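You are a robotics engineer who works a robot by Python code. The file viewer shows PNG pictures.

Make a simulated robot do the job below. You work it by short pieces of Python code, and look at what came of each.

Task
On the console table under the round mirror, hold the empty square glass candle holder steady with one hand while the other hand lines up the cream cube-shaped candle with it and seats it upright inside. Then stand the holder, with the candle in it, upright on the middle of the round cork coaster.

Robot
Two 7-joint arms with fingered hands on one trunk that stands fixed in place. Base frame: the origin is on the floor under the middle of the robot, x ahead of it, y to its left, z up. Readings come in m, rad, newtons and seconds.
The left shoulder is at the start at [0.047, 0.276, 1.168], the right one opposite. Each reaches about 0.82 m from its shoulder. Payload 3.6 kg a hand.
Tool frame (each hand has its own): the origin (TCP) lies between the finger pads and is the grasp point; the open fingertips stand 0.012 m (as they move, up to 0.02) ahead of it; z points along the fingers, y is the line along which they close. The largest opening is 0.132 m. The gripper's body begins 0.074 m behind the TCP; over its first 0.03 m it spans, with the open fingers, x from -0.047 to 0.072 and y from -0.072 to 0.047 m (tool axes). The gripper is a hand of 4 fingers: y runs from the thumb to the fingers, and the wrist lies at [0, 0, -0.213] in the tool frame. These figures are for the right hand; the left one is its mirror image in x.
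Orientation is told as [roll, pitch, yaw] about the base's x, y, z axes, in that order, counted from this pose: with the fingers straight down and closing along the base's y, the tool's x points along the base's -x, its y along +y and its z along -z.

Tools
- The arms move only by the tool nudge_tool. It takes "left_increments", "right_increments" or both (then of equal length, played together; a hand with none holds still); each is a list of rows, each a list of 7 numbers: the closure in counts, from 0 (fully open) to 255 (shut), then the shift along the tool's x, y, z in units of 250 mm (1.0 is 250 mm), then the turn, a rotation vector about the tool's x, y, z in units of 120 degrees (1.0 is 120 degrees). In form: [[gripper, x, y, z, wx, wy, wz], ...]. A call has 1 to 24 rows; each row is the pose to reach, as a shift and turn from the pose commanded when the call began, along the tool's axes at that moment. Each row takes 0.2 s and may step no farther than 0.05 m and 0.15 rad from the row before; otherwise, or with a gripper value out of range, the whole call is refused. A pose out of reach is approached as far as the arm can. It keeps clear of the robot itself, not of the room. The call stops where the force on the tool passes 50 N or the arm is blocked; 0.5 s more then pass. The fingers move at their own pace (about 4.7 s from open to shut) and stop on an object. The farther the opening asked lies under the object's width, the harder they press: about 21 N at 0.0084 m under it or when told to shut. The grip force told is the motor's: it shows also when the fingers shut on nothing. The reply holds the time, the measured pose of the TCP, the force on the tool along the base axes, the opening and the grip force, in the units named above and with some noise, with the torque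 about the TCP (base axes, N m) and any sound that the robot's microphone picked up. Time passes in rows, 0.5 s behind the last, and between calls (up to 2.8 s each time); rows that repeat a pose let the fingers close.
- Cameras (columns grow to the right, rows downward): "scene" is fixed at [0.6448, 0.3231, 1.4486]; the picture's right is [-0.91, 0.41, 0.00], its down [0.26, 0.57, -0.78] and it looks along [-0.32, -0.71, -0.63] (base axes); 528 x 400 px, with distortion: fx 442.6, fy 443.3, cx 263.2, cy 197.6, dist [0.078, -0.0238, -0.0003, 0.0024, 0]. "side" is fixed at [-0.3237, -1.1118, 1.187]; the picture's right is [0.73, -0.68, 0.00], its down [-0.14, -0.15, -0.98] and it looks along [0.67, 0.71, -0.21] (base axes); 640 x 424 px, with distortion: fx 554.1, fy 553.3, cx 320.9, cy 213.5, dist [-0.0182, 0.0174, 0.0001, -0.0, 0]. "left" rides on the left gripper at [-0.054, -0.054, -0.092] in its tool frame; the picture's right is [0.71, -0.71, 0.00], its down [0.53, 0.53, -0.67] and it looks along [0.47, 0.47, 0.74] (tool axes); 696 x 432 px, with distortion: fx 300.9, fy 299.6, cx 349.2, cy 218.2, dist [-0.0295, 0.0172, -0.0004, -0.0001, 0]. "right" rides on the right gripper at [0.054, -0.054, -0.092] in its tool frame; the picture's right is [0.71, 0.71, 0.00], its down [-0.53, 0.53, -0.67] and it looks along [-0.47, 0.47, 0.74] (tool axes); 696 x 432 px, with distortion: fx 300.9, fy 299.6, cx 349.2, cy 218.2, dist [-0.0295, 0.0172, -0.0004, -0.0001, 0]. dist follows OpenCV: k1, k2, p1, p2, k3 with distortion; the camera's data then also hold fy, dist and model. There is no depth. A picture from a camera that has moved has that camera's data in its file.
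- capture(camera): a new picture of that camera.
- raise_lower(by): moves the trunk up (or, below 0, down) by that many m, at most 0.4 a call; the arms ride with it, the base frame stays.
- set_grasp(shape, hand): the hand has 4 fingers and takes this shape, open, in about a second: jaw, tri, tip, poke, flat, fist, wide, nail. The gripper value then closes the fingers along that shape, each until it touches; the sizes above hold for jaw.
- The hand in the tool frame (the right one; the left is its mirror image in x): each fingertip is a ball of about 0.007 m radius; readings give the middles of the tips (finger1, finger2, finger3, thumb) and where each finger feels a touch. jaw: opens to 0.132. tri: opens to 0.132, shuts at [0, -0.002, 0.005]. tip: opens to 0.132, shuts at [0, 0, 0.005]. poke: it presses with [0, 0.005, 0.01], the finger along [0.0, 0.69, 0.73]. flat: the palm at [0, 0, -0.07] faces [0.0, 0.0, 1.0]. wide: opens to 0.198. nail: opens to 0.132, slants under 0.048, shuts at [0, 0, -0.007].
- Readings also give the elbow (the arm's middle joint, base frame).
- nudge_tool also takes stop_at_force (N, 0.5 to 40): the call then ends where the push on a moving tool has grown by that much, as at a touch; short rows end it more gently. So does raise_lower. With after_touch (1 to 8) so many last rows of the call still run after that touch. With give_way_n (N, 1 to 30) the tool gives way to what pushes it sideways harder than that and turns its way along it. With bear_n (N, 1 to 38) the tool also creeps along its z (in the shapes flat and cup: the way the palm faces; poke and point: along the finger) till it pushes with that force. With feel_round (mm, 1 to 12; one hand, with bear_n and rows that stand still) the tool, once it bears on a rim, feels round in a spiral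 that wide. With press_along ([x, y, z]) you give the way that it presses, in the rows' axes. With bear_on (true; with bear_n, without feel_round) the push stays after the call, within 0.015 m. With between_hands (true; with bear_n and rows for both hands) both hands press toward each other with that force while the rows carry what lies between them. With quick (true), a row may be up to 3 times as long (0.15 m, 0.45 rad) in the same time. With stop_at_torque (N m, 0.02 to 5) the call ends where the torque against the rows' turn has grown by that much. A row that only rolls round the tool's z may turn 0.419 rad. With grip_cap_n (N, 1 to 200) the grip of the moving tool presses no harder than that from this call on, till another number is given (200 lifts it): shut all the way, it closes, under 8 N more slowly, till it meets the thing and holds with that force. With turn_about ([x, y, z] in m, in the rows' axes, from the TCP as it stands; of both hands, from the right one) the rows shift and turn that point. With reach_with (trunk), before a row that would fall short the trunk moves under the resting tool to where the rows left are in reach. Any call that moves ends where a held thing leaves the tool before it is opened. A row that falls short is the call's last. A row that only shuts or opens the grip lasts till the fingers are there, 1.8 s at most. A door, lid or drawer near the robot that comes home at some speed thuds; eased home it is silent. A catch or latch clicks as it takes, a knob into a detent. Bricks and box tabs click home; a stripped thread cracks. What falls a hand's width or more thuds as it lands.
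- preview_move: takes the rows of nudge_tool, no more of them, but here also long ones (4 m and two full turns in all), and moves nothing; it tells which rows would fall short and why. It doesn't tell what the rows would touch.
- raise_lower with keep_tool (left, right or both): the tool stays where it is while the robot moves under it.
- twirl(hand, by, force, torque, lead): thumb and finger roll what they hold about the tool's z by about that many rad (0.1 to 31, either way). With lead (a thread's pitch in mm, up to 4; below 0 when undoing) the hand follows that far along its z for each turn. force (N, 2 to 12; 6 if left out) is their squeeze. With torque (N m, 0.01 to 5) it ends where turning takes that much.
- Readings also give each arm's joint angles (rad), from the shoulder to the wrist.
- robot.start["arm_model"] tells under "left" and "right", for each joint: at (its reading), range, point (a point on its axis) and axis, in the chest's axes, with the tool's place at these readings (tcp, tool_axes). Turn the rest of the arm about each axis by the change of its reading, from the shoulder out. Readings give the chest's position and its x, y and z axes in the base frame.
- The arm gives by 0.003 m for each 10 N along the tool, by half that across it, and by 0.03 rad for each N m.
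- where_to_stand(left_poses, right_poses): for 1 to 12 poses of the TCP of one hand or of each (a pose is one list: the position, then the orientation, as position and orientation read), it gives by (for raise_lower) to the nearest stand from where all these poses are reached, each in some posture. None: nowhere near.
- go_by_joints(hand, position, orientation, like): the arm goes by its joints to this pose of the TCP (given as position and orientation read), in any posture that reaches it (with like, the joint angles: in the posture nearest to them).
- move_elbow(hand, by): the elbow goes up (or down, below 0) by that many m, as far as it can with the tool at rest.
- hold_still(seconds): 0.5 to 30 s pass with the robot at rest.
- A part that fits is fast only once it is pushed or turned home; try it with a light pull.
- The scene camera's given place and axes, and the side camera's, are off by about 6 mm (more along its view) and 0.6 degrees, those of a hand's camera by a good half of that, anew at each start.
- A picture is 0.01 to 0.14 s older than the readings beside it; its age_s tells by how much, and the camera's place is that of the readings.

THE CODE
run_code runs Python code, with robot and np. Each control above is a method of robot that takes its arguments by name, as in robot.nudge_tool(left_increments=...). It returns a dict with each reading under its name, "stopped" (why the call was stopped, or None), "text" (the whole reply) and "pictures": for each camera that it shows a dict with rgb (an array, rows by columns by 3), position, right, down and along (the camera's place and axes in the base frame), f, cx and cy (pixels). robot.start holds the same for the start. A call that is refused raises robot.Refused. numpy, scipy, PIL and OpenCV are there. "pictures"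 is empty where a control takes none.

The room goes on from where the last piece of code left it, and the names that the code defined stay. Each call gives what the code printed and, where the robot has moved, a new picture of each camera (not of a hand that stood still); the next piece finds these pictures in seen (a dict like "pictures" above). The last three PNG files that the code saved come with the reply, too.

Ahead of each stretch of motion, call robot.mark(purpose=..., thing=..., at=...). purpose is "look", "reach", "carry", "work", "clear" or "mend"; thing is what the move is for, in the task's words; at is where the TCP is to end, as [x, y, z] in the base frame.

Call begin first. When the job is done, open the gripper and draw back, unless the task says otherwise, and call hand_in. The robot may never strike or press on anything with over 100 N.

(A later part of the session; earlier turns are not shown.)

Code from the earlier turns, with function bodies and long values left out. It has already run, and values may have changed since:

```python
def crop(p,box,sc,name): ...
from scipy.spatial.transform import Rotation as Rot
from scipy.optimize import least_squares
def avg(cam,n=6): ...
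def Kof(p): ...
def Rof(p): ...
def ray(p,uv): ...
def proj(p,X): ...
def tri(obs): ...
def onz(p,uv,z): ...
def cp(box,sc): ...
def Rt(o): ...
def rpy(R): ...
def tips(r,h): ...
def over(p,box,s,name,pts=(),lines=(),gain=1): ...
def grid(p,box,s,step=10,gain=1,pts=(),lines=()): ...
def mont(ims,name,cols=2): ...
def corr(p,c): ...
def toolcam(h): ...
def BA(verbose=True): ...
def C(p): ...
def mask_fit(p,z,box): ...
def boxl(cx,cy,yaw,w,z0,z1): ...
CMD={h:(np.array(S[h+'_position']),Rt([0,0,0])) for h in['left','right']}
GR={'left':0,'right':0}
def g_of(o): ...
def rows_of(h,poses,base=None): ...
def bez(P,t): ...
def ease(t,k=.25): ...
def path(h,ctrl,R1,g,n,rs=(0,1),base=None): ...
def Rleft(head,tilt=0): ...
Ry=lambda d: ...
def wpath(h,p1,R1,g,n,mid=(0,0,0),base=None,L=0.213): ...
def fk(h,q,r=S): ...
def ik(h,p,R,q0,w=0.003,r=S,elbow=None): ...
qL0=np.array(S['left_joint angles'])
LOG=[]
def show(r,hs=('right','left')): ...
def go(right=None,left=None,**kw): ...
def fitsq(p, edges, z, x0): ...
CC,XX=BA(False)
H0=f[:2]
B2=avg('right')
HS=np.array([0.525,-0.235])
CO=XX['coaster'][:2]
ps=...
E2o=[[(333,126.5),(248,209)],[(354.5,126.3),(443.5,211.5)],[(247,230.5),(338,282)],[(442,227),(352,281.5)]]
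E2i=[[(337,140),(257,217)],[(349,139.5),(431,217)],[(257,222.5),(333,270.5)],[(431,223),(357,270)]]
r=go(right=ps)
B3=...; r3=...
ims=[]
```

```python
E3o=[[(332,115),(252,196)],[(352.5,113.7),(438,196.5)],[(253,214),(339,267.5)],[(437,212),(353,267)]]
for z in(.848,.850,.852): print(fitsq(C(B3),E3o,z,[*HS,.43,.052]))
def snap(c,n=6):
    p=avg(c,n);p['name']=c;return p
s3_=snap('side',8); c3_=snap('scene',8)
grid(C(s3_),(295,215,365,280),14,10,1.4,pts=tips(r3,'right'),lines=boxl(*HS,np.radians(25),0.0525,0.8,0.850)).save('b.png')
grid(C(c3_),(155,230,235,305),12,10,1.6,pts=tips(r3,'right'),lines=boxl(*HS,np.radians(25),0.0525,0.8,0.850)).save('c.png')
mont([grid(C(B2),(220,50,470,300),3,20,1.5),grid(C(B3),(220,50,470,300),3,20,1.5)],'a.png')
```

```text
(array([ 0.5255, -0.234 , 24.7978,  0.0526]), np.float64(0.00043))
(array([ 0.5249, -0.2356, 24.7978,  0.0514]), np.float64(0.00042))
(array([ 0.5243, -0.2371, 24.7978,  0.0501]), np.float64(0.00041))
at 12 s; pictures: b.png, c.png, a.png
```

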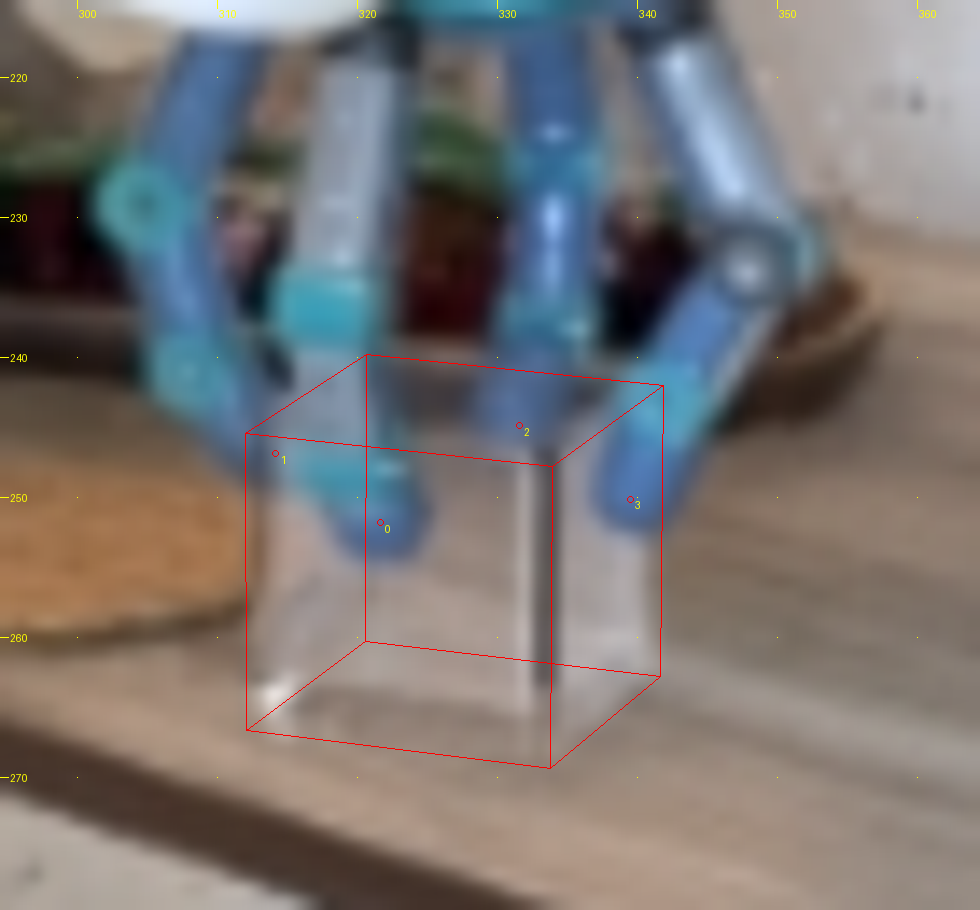

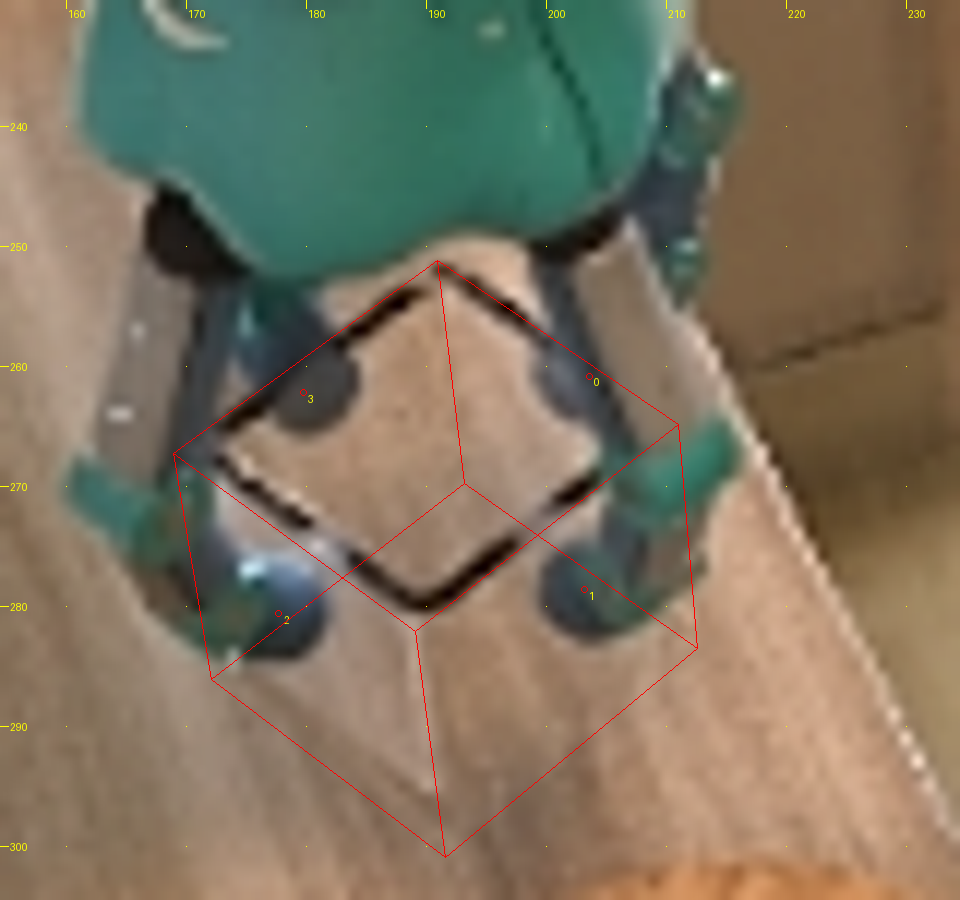

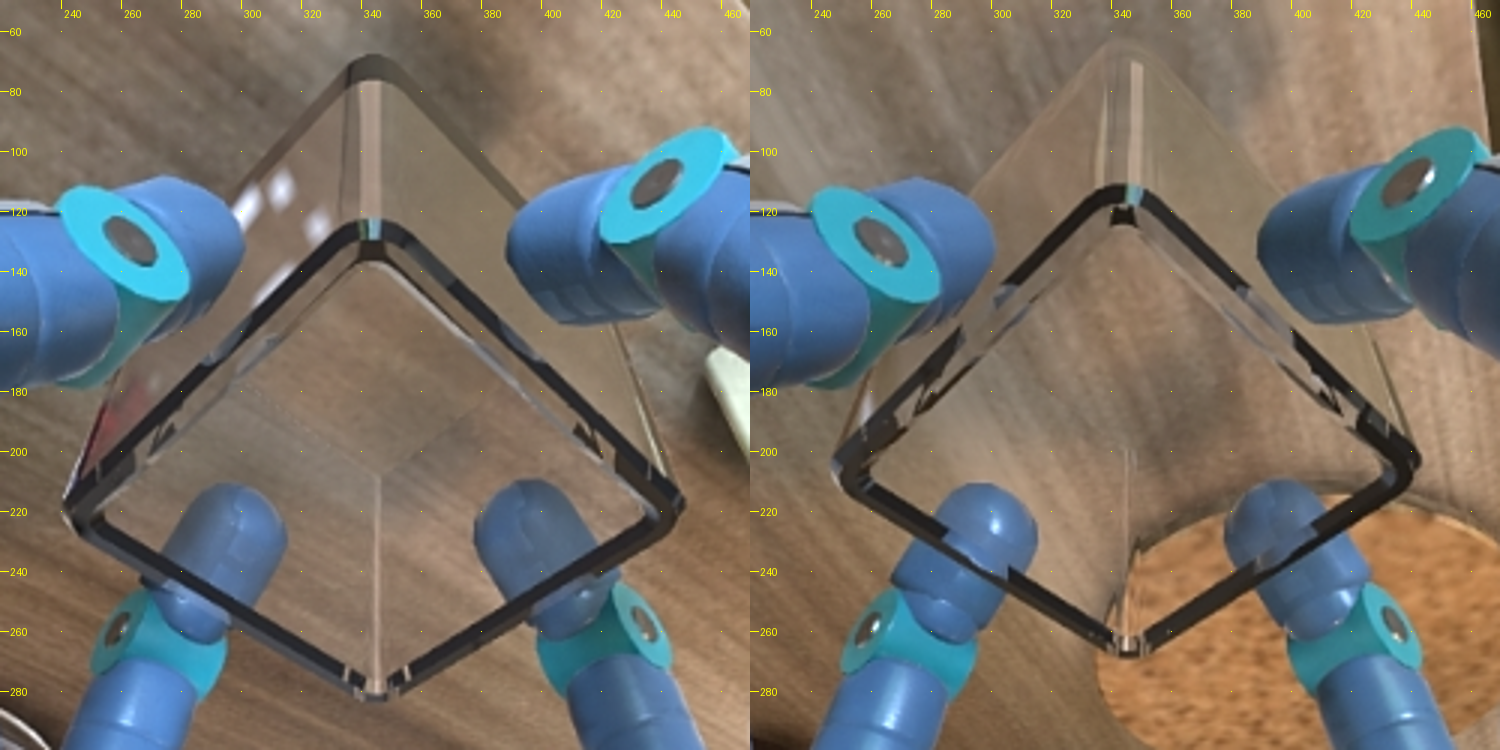

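```python
r4=robot.hold_still(seconds=0.8); show(r4)
B4=snap('right'); print(np.abs(B4['rgb'].astype(int)-B3['rgb'])[100:280,240:450].mean())
mont([grid(C(B3),(220,90,470,280),3,20,1.5),grid(C(B4),(220,90,470,280),3,20,1.5)],'a.png')
```

```text
stopped: None
time: 12.5
left_position: [0.4179, -0.0273, 1.0305]
left_orientation: [0.0, 0.003, 0.001]
left_contact_force: [1.5, -0.4, -0.2]
left_mean force: [0.22, 0.15, 0.17]
left_torque: [-0.03, 0.02, -0.03]
left_opening: 0.1322
left_finger_force: 0.2
left_shape: jaw
left_fingertips: [[-0.0733, -0.0002, 0.0041], [0.0, 0.073, 0.0047], [0.0733, 0.0002, 0.0053], [-0.0003, -0.0733, 0.005]]
left_joint angles: [1.717, 0.367, -1.182, 1.468, -1.45, 1.679, -0.113]
left_elbow: [0.3552, 0.2508, 1.2109]
right_position: [0.5238, -0.2345, 0.8439]
right_orientation: [0.007, -0.002, 0.436]
right_contact_force: [-0.4, 0.6, -0.6]
right_mean force: [-0.24, 0.09, -0.58]
right_torque: [-0.01, -0.02, 0.01]
right_opening: 0.0504
right_finger_force: 10.0
right_shape: jaw
right_fingertips: [[0.0303, 0.0, 0.0046], [0.0, 0.0305, 0.0047], [-0.0319, -0.0002, 0.0048], [0.0001, -0.0313, 0.0053]]
right_touch: [[0.0259, 0.0003, 0.0049], [-0.0002, 0.0262, 0.0053], [-0.0275, 0.0002, 0.0049], [0.0, -0.0267, 0.0049]]
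right_joint angles: [0.998, 0.693, -0.838, 1.428, -1.99, 1.679, 1.911]
right_elbow: [0.2996, -0.4209, 1.0399]
chest position: [0.0075, -0.0005, 1.147]
2.910943562610229
at 12 s; pictures: scene, side, a.png
```

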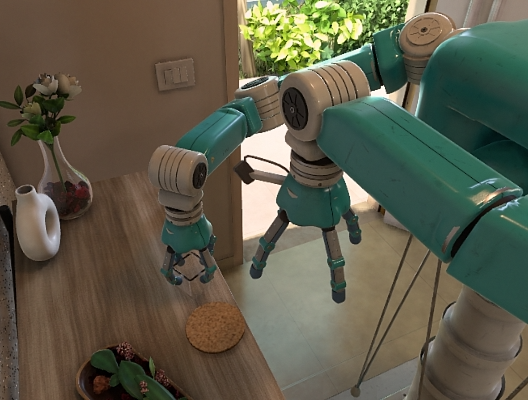

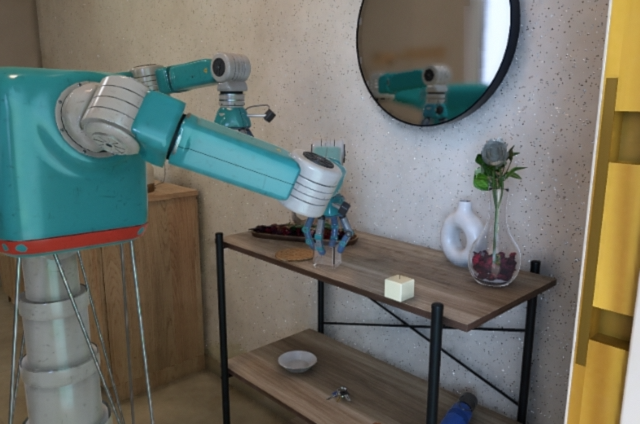

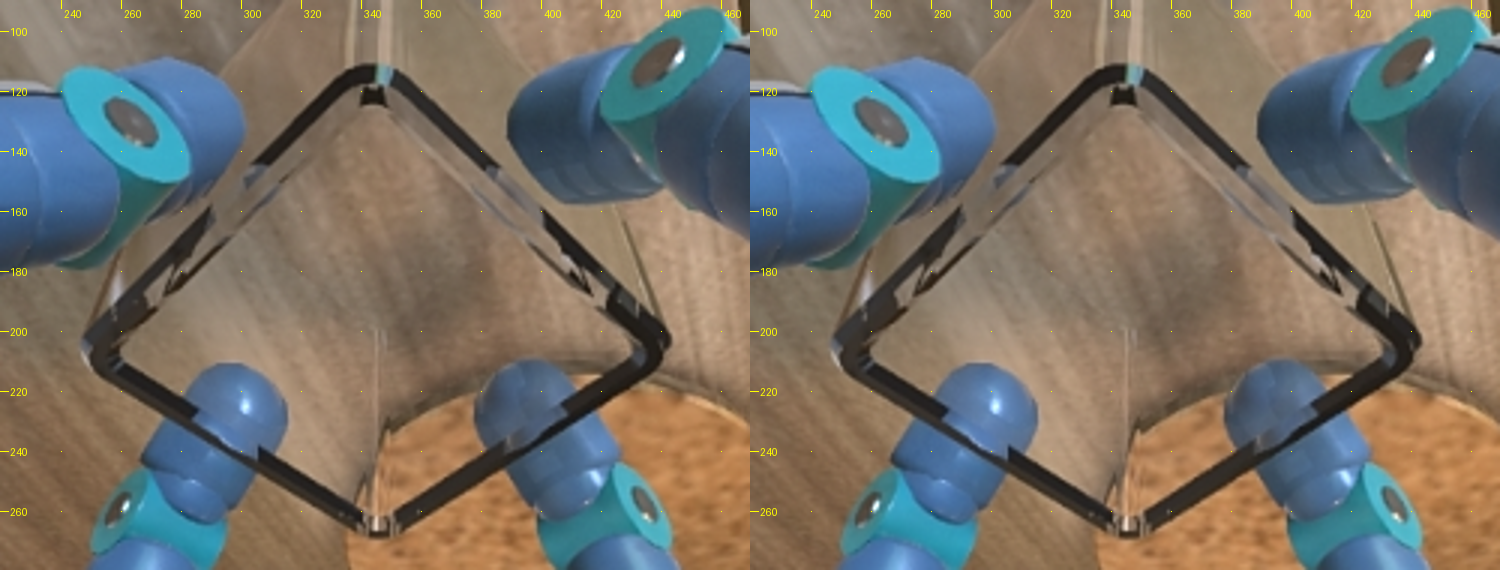

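```python
CMD['right']=(np.r_[HS,0.843],Ry(25))
robot.mark(purpose='clear',thing='square glass candle holder',at=[*HS,0.843])
try:
    r=robot.set_grasp(shape='tip',hand='right'); GR['right']=0; show(r,['right'])
except robot.Refused as e: print('refused',e)
B5=snap('right')
grid(C(B5),(200,60,500,300),5,10,1.5,lines=boxl(*HS,np.radians(25),0.0525,0.8,0.850)).save('a.png')
grid(C(B5),(300,170,540,350),6,10,1.5).save('b.png')
```

```text
stopped: None
time: 13.4
right_position: [0.5234, -0.2345, 0.8436]
right_orientation: [0.0, 0.003, 0.435]
right_contact_force: [-0.6, -0.1, -0.6]
right_torque: [-0.01, 0.0, 0.0]
right_opening: 0.1258
right_finger_force: 0.1
right_shape: tip
right_fingertips: [[0.0887, -0.0005, -0.0033], [-0.0002, 0.0714, 0.006], [-0.0942, 0.0008, -0.0077], [-0.0001, -0.0712, 0.0062]]
right_joint angles: [1.002, 0.691, -0.841, 1.424, -1.991, 1.684, 1.911]
right_elbow: [0.3036, -0.4165, 1.0376]
chest position: [0.0075, -0.0005, 1.147]
at 13 s; pictures: scene, right, side, a.png, b.png
```

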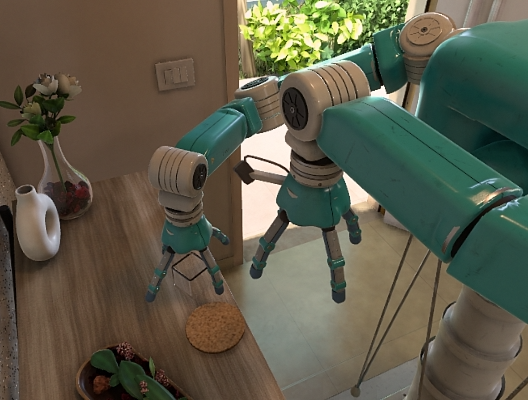

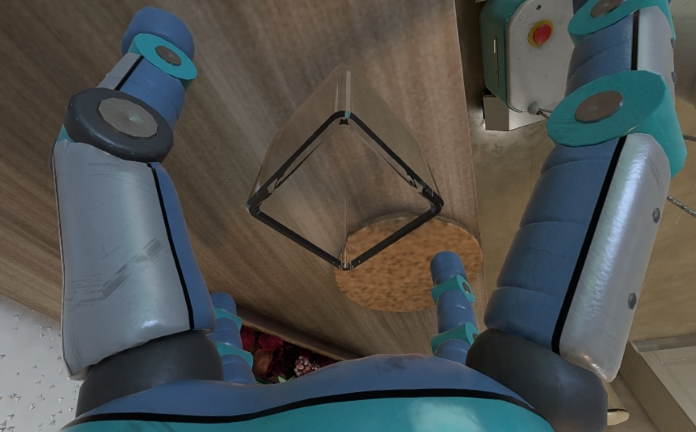

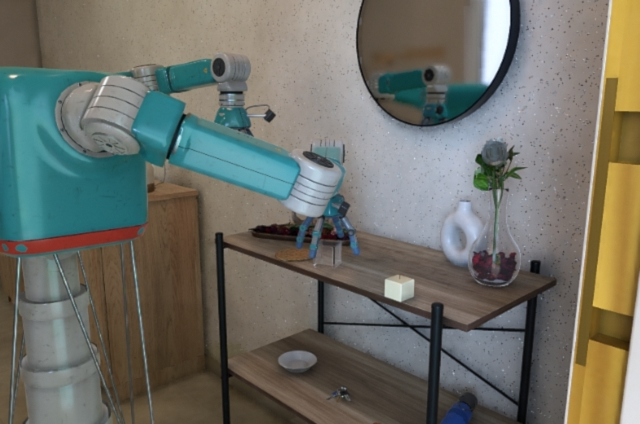

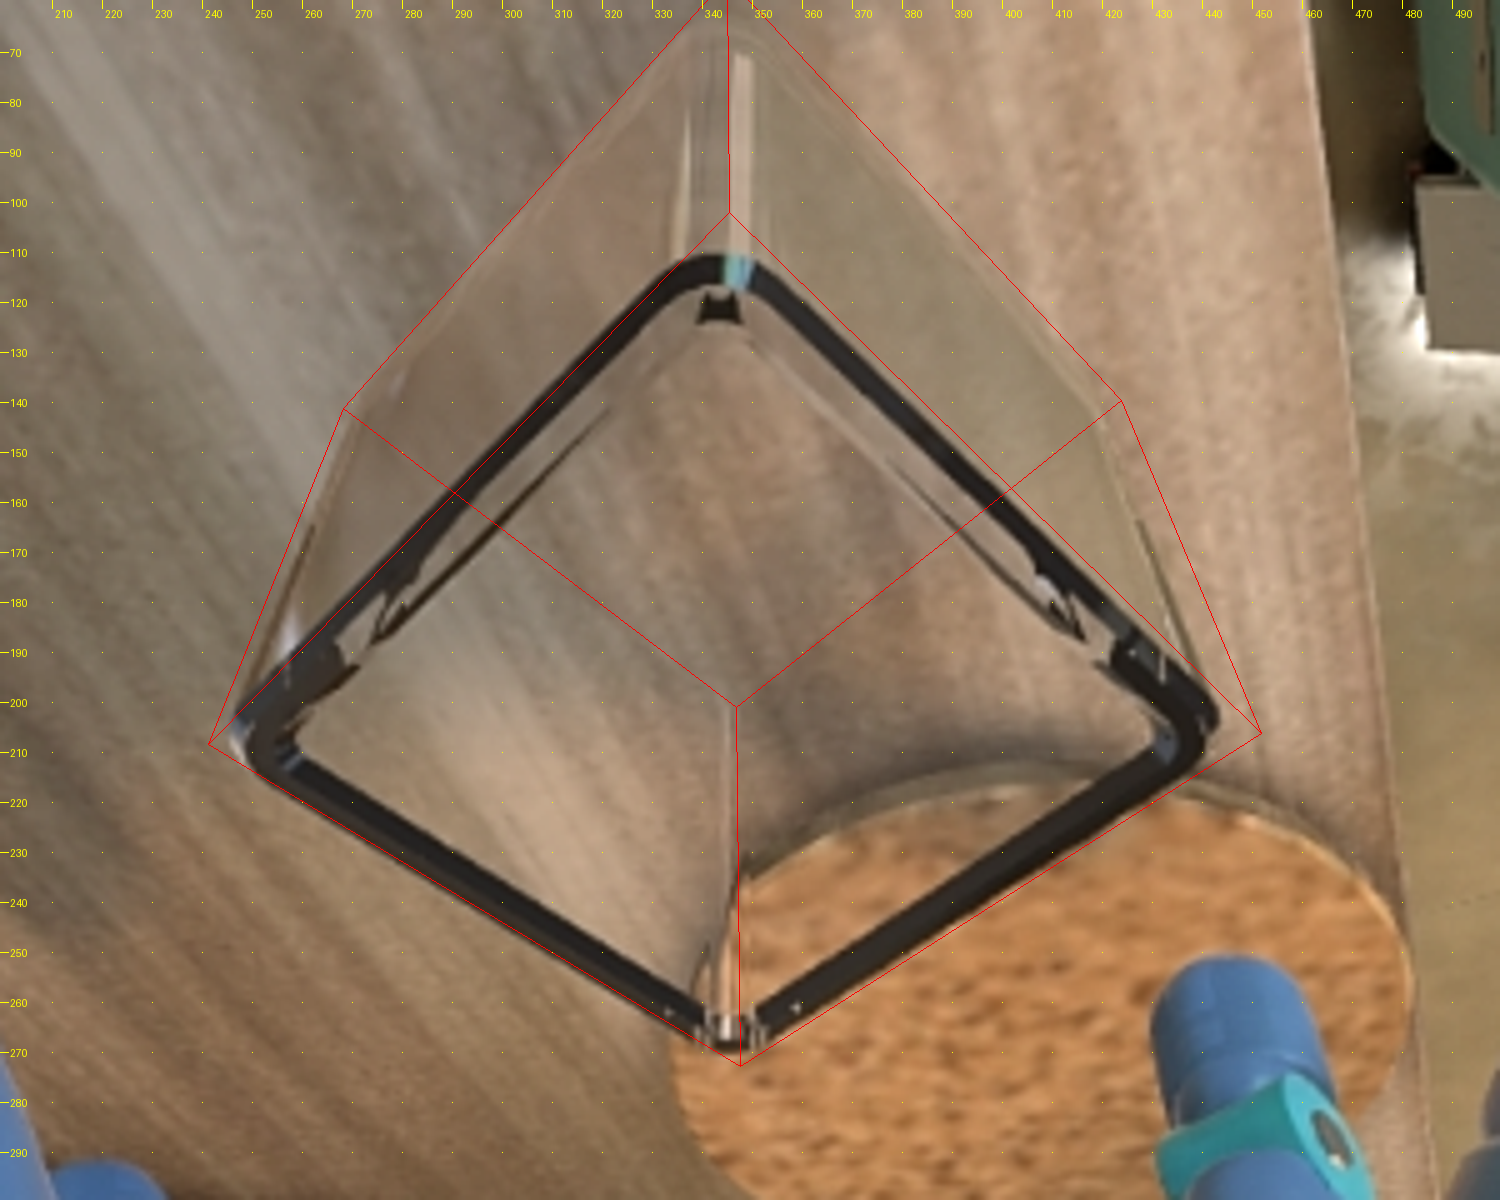

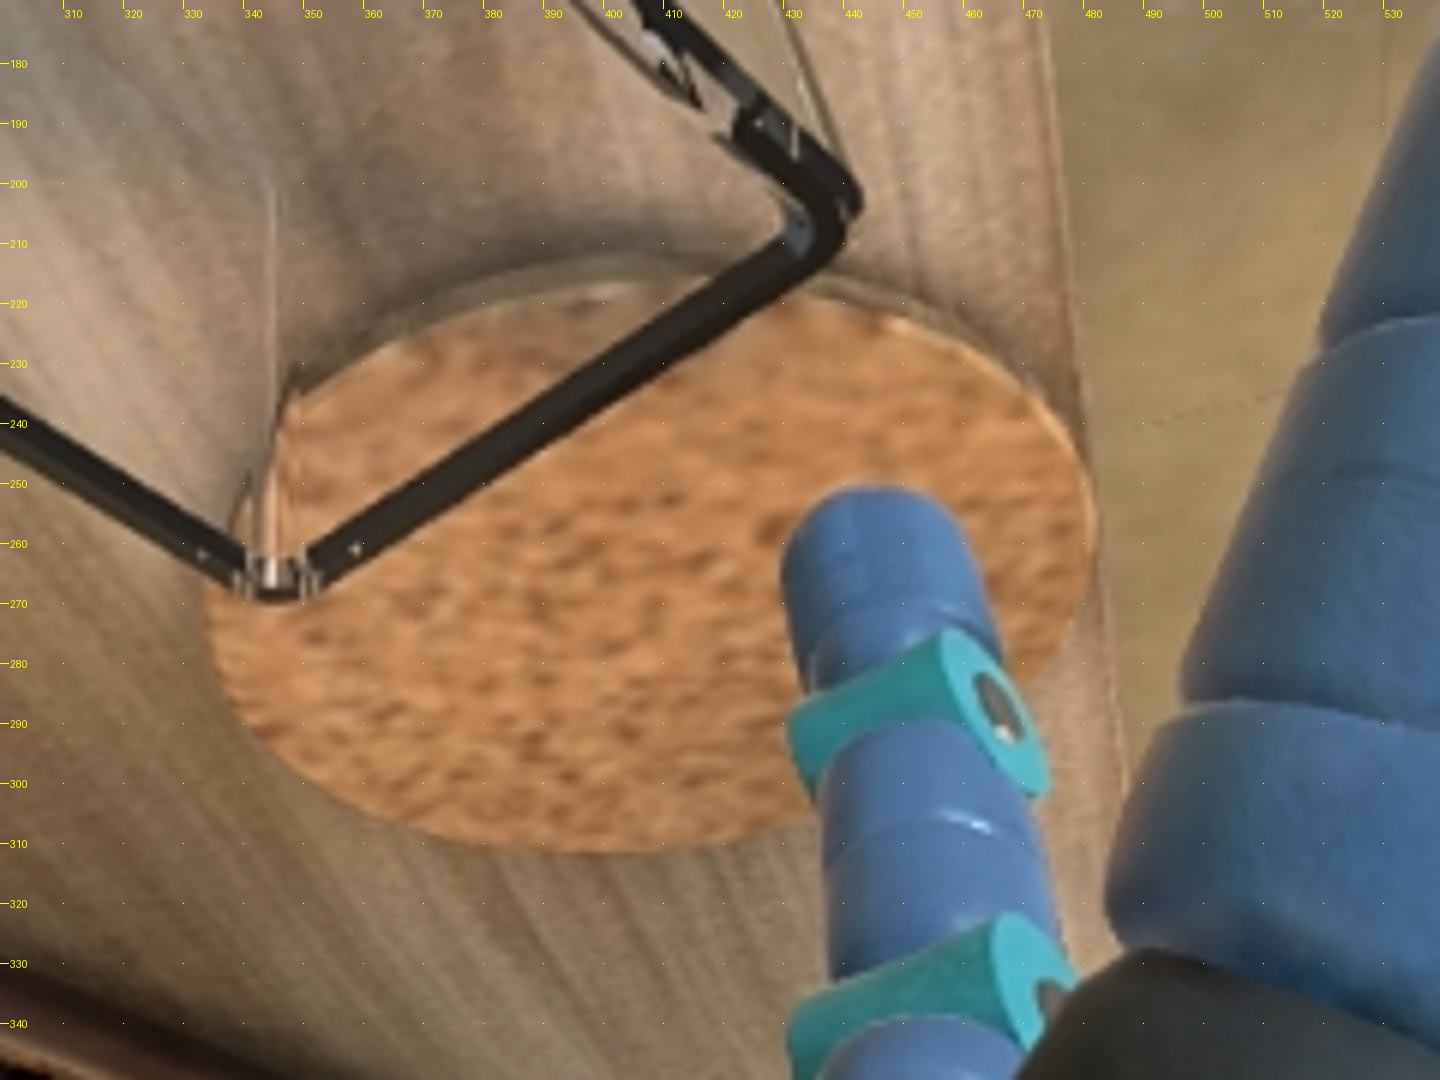

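```python
cpx=[(333.5,268),(340,289),(360,304),(400,311.5),(430,307),(475,277),(482,255),(470,233),(450,222)]
def circ(p,px,z):
    W=np.array([onz(p,u,z)[:2] for u in px]); f=least_squares(lambda x:np.linalg.norm(W-x[:2],axis=1)-x[2],[.52,-.13,.05]); return f.x,abs(f.fun).max()
for z in(.802,.804,.806): print(z,circ(C(B5),cpx,z))
E5o=[[(331.5,114.5),(251.5,196)],[(352.5,113.7),(438,196.5)],[(253,214.5),(338.5,267.5)],[(437,212),(353,267.3)]]
for z in(.849,.850): print(fitsq(C(B5),E5o,z,[*HS,.43,.052]))
HS=np.array([0.5247,-0.2347]); CA=np.array([0.4840,-0.4768])
RL=Rleft(np.radians(-65.3)); pl=np.r_[HS,0.866]-RL[:,2]*0.005; pre=pl-RL[:,2]*0.055+[0,0,0.008]
q1,e=ik('left',pre,RL,np.array([1.27,0.16,-1.75,1.19,-1.32,-0.58,-2.7]),elbow=1.02,w=0.0005); print(q1,e)
n=24; P0,Rf0,_=fk('left',qL0); P1,Rf1,_=fk('left',q1); pa=[]
for i in range(1,n+1):
    s=ease(i/n,.2); P_,R_,_=fk('left',qL0+(q1-qL0)*s); R_=Rot.from_matrix(R_).as_matrix()
    pa.append((P_+(1-s)*(CMD['left'][0]-P0)+s*(pre-P1),R_ if i<n else RL,g_of(0.108)))
pr=path('right',[[*HS,0.94],[0.52,-0.25,0.94],[*CA,0.94],[*CA,0.875]],Ry(0),g_of(0.075),20,rs=(0.15,0.95)); pr=[(p,R,g_of(0.075) if i>=3 else 0) for i,(p,R,g) in enumerate(pr)]; pr+=[pr[-1]]*(n-len(pr))
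prev=CMD['left']
for (p,R,g),(p2,R2,g2) in zip(pa,pr):
    t=p+np.array([[.073,0,.005],[0,.073,.005],[-.073,0,.005],[0,-.073,.005]])@R.T
    print(p,round(np.linalg.norm(p-prev[0]),3),round(Rot.from_matrix(prev[1].T@R).magnitude(),3),'tipz',t[:,2].min().round(3),p2,round(np.linalg.norm(p-p2),3)); prev=(p,R)
print(robot.preview_move(left_increments=rows_of('left',pa),right_increments=rows_of('right',pr))['text'])
```

```text
0.802 (array([ 0.5205, -0.1277,  0.0507]), np.float64(0.0007473614598641001))
0.804 (array([ 0.5202, -0.1303,  0.05  ]), np.float64(0.000735801221730531))
0.806 (array([ 0.52  , -0.133 ,  0.0492]), np.float64(0.0007242414648088238))
(array([ 0.526 , -0.2348, 24.9469,  0.0522]), np.float64(0.00036))
(array([ 0.5257, -0.2356, 24.9469,  0.0515]), np.float64(0.00035))
[ 1.1918  0.1742 -1.6871  1.1602 -1.4692 -0.5355 -2.6887] 5.570797402108297e-07
[ 0.4182 -0.0297  1.0289] 0.003 0.015 tipz 1.023 [ 0.525  -0.235   0.8452] 0.295
[ 0.4194 -0.0357  1.023 ] 0.008 0.046 tipz 1.015 [ 0.525  -0.235   0.8516] 0.283
[ 0.4214 -0.0455  1.0135] 0.014 0.076 tipz 1.002 [ 0.5248 -0.2353  0.8624] 0.264
[ 0.4242 -0.059   1.0009] 0.019 0.105 tipz 0.985 [ 0.5245 -0.2367  0.8775] 0.238
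[ 0.428  -0.0758  0.9858] 0.023 0.133 tipz 0.964 [ 0.5234 -0.2418  0.8962] 0.211
[ 0.4323 -0.0931  0.9711] 0.023 0.141 tipz 0.944 [ 0.5209 -0.2547  0.913 ] 0.193
[ 0.4369 -0.1094  0.9576] 0.022 0.14 tipz 0.927 [ 0.5176 -0.2735  0.9229] 0.186
[ 0.4418 -0.1246  0.9454] 0.02 0.139 tipz 0.912 [ 0.514  -0.2942  0.9278] 0.185
[ 0.447  -0.1386  0.9345] 0.019 0.138 tipz 0.9 [ 0.5104 -0.3154  0.9298] 0.188
[ 0.4523 -0.1513  0.9247] 0.017 0.138 tipz 0.887 [ 0.5068 -0.3367  0.93  ] 0.193
[ 0.4578 -0.1625  0.916 ] 0.015 0.138 tipz 0.871 [ 0.5033 -0.358   0.9289] 0.201
[ 0.4634 -0.1723  0.9083] 0.014 0.139 tipz 0.857 [ 0.4998 -0.3792  0.9265] 0.211
[ 0.469  -0.1804  0.9015] 0.012 0.139 tipz 0.844 [ 0.4963 -0.4002  0.9229] 0.223
[ 0.4745 -0.1868  0.8957] 0.01 0.14 tipz 0.833 [ 0.493  -0.4209  0.9179] 0.236
[ 0.4797 -0.1916  0.8907] 0.009 0.141 tipz 0.825 [ 0.4897 -0.4411  0.911 ] 0.251
[ 0.4846 -0.1947  0.8864] 0.007 0.143 tipz 0.818 [ 0.487  -0.4583  0.9022] 0.264
[ 0.489  -0.196   0.8829] 0.006 0.144 tipz 0.814 [ 0.4851 -0.4697  0.8926] 0.274
[ 0.4928 -0.1956  0.88  ] 0.005 0.146 tipz 0.812 [ 0.4842 -0.4753  0.8835] 0.28
[ 0.4959 -0.1934  0.8776] 0.004 0.147 tipz 0.812 [ 0.484  -0.4767  0.8772] 0.284
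[ 0.498  -0.1899  0.876 ] 0.004 0.139 tipz 0.815 [ 0.484  -0.4768  0.875 ] 0.287
[ 0.4991 -0.1862  0.875 ] 0.004 0.109 tipz 0.817 [ 0.484  -0.4768  0.875 ] 0.291
[ 0.4995 -0.183   0.8744] 0.003 0.079 tipz 0.82 [ 0.484  -0.4768  0.875 ] 0.294
[ 0.4996 -0.1809  0.8741] 0.002 0.047 tipz 0.822 [ 0.484  -0.4768  0.875 ] 0.296
[ 0.4996 -0.1802  0.874 ] 0.001 0.016 tipz 0.822 [ 0.484  -0.4768  0.875 ] 0.297
every row is in reach
left fingertips at the last pose, as now bent (base frame): [[0.454, -0.206, 0.927], [0.548, -0.163, 0.927], [0.548, -0.163, 0.824], [0.454, -0.206, 0.824]]
right fingertips at the last pose, as now bent (base frame): [[0.395, -0.476, 0.88], [0.484, -0.405, 0.87], [0.578, -0.476, 0.883], [0.484, -0.548, 0.871]]
at 13 s; pictures: scene, side
```

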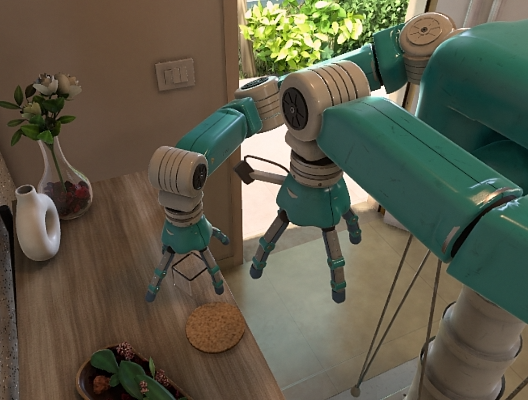

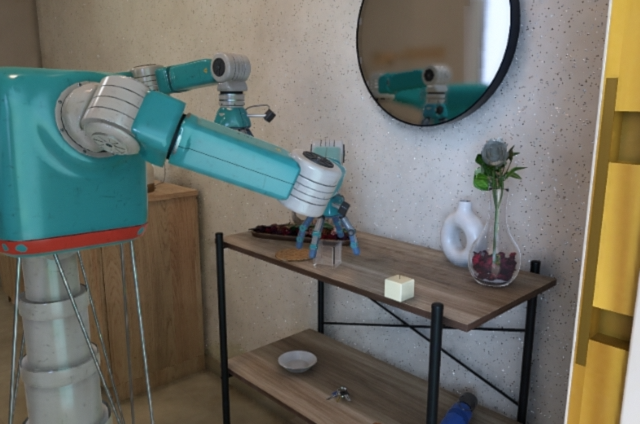

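```python
HS=np.array([0.5253,-0.2348]); CO=np.array([0.5200,-0.1305])
pa2=[]
for i,(p,R,g) in enumerate(pa):
    s=ease((i+1)/n,.2); k=np.sin(np.pi*s**2); pa2.append((p+k*np.array([0,0.02,0.022]),R,g))
pr=path('right',[[0.525,-0.235,0.94],[0.52,-0.25,0.94],[*CA,0.94],[*CA,0.875]],Ry(0),g_of(0.075),16,rs=(0.15,0.95)); pr=[(p,R,g_of(0.075) if i>=2 else 0) for i,(p,R,g) in enumerate(pr)]; pr+=[pr[-1]]*(n-len(pr))
print(min(np.linalg.norm(u[0]-v[0]) for u,v in zip(pa2,pr)))
t=robot.preview_move(left_increments=rows_of('left',pa2),right_increments=rows_of('right',pr))['text']; print(t.split('\n')[0])
if t.startswith('every'):
    robot.mark(purpose='reach',thing='square glass candle holder (left hand) and cream cube-shaped candle (right hand)',at=list(pl))
    r6=go(right=pr,left=pa2)
    B6=snap('right'); L6=snap('left')
    grid(C(B6),(250,40,450,220),6,10,1.2,lines=boxl(*CA,0,0.04,0.8,0.836)).save('a.png')
    grid(C(L6),(0,0,696,432),2,50,1.4,pts=tips(r6,'left'),lines=boxl(*HS,np.radians(24.8),0.0522,0.8,0.8495)).save('b.png')
```

```text
0.21556974507218674
every row is in reach
right err [-0.0002  0.0019  0.0013] [-0.003 -0.     0.003]
left err [-0.0016  0.0008  0.002 ] [0.002  0.0038 0.0021]
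stopped: None
time: 19.3
left_position: [0.498, -0.1794, 0.876]
left_orientation: [1.566, -0.788, -2.705]
left_contact_force: [-0.3, -0.4, 0.4]
left_torque: [-0.03, 0.01, -0.03]
left_opening: 0.1076
left_finger_force: 0.0
left_shape: jaw
left_fingertips: [[-0.0603, -0.0002, 0.0051], [0.0002, 0.0599, 0.0052], [0.0611, 0.0002, 0.0065], [0.0001, -0.0615, 0.0047]]
left_joint angles: [0.88, 0.14, -1.196, 1.187, -2.155, -0.173, -2.492]
left_elbow: [0.2756, 0.2608, 0.9503]
right_position: [0.4838, -0.4749, 0.8763]
right_orientation: [-0.003, 0.0, 0.003]
right_contact_force: [0.1, 0.2, -0.5]
right_torque: [0.04, -0.01, 0.01]
right_opening: 0.0746
right_finger_force: 0.1
right_shape: tip
right_fingertips: [[0.0939, -0.0001, -0.0069], [0.0008, 0.0433, 0.0056], [-0.0931, -0.0002, -0.0072], [-0.0004, -0.0443, 0.0056]]
right_joint angles: [0.82, 1.23, -0.761, 1.457, -1.738, 1.552, 1.911]
right_elbow: [0.1987, -0.5476, 1.1013]
left joints allow a turn about the tool's z of: [1.047, -5.585]
right joints allow a turn about the tool's z of: [1.047, -4.887]
chest position: [0.007, 0.0012, 1.1462]
at 19 s; pictures: scene, right, left, side, a.png, b.png
```

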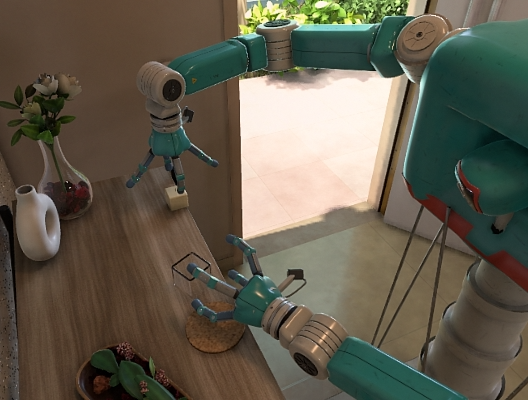

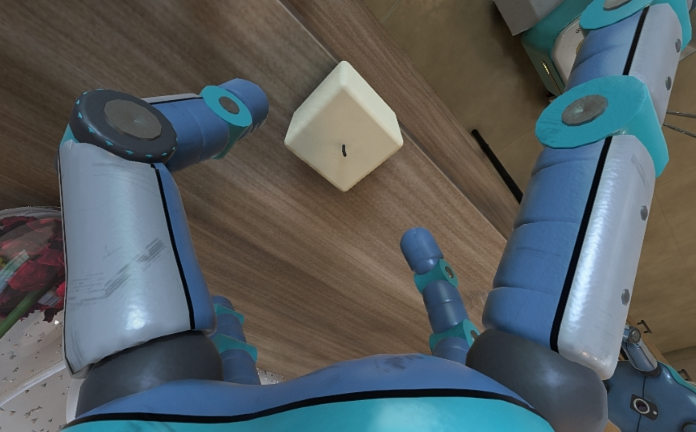

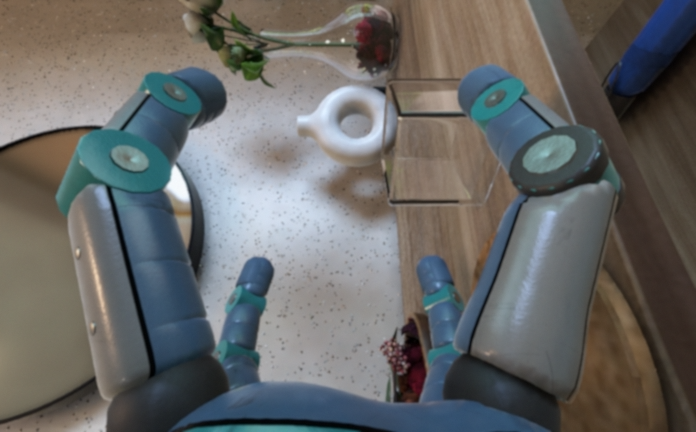

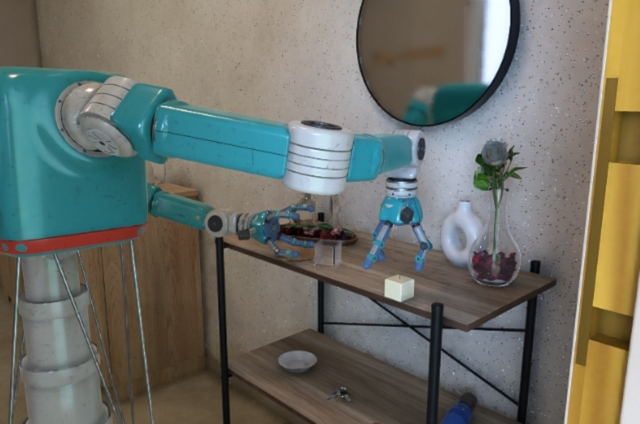

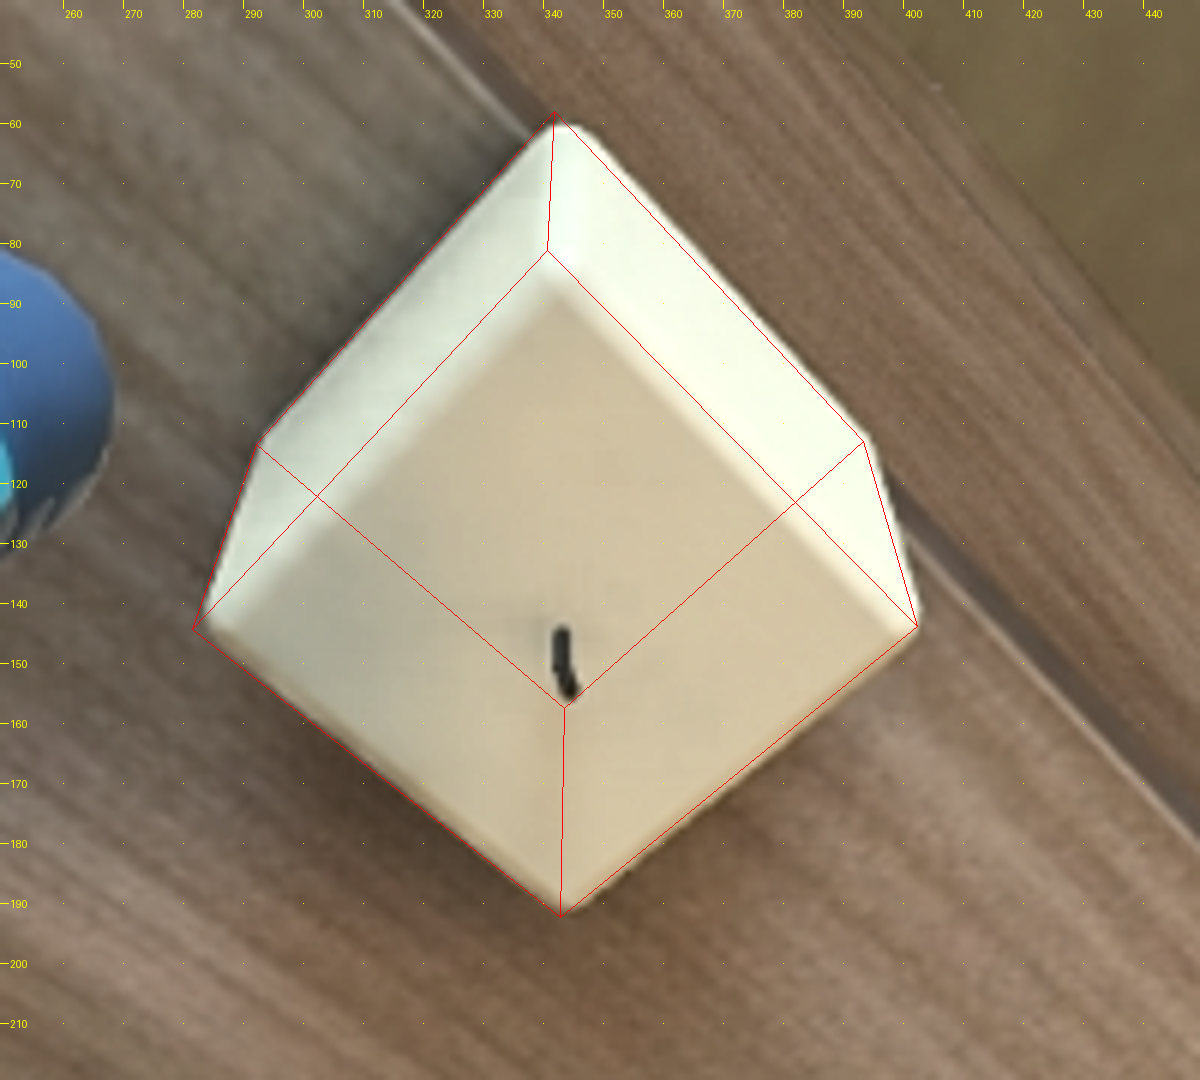

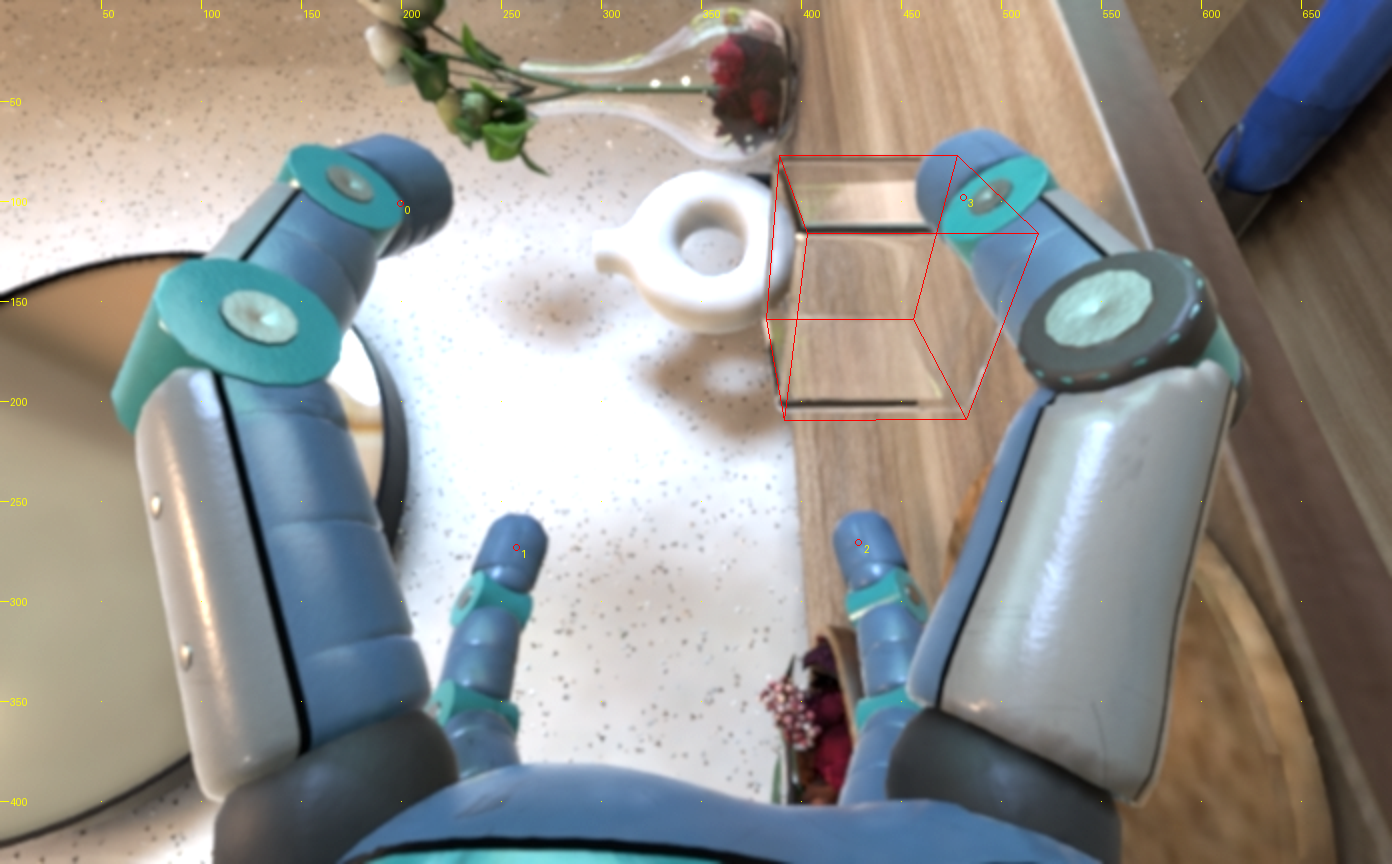

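```python
hL=RL[:,2]; sL=np.array([-hL[1],hL[0],0])
pl=np.r_[HS,0.864]-hL*0.0045+sL*0.0006
ps=path('left',[pl],RL,g_of(0.108),7)
ps=[(p,R,g_of(o)) for (p,R,g),o in zip(ps,[.108,.108,.104,.10,.096,.092,.092])]
t=robot.preview_move(left_increments=rows_of('left',ps))['text']; print(t.split('\n')[0])
if t.startswith('every'):
    robot.mark(purpose='reach',thing='square glass candle holder',at=list(pl))
    r7=go(left=ps)
    L7=snap('left'); c7=snap('scene'); s7=snap('side')
    hb=boxl(*HS,np.radians(24.8),0.0522,0.8,0.8495)
    grid(C(L7),(340,80,580,340),4,10,1.4,pts=tips(r7,'left'),lines=hb).save('a.png')
    grid(C(c7),(155,215,255,305),11,10,1.6,pts=tips(r7,'left'),lines=hb).save('b.png')
    grid(C(s7),(275,205,365,280),12,10,1.4,pts=tips(r7,'left'),lines=hb).save('c.png')
    print((tips(r7,'left')-np.r_[HS,0])@np.array([hL,sL,[0,0,1]]).T)
```

```text
every row is in reach
left err [-0.0025  0.0005  0.0018] [0.0022 0.0017 0.0008]
stopped: None
time: 21.2
left_position: [0.5215, -0.23, 0.8658]
left_orientation: [1.567, -0.786, -2.707]
left_contact_force: [1.2, 0.2, -0.5]
left_torque: [0.02, -0.03, 0.01]
left_opening: 0.0902
left_finger_force: 0.1
left_shape: jaw
left_fingertips: [[-0.0524, 0.0001, 0.005], [-0.0001, 0.0528, 0.0051], [0.0515, 0.0004, 0.005], [0.0, -0.0531, 0.0045]]
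left_joint angles: [1.073, -0.07, -1.386, 0.763, -2.164, -0.375, -2.241]
left_elbow: [0.2889, 0.1837, 0.986]
left joints allow a turn about the tool's z of: [1.047, -5.236]
chest position: [0.0071, 0.0011, 1.1462]
[[-0.0008 -0.0384  0.9029]
 [-0.0008  0.0358  0.9032]
 [-0.0011  0.0352  0.8296]
 [-0.0015 -0.039   0.8283]]
at 21 s; pictures: scene, left, side, a.png, b.png, c.png
```

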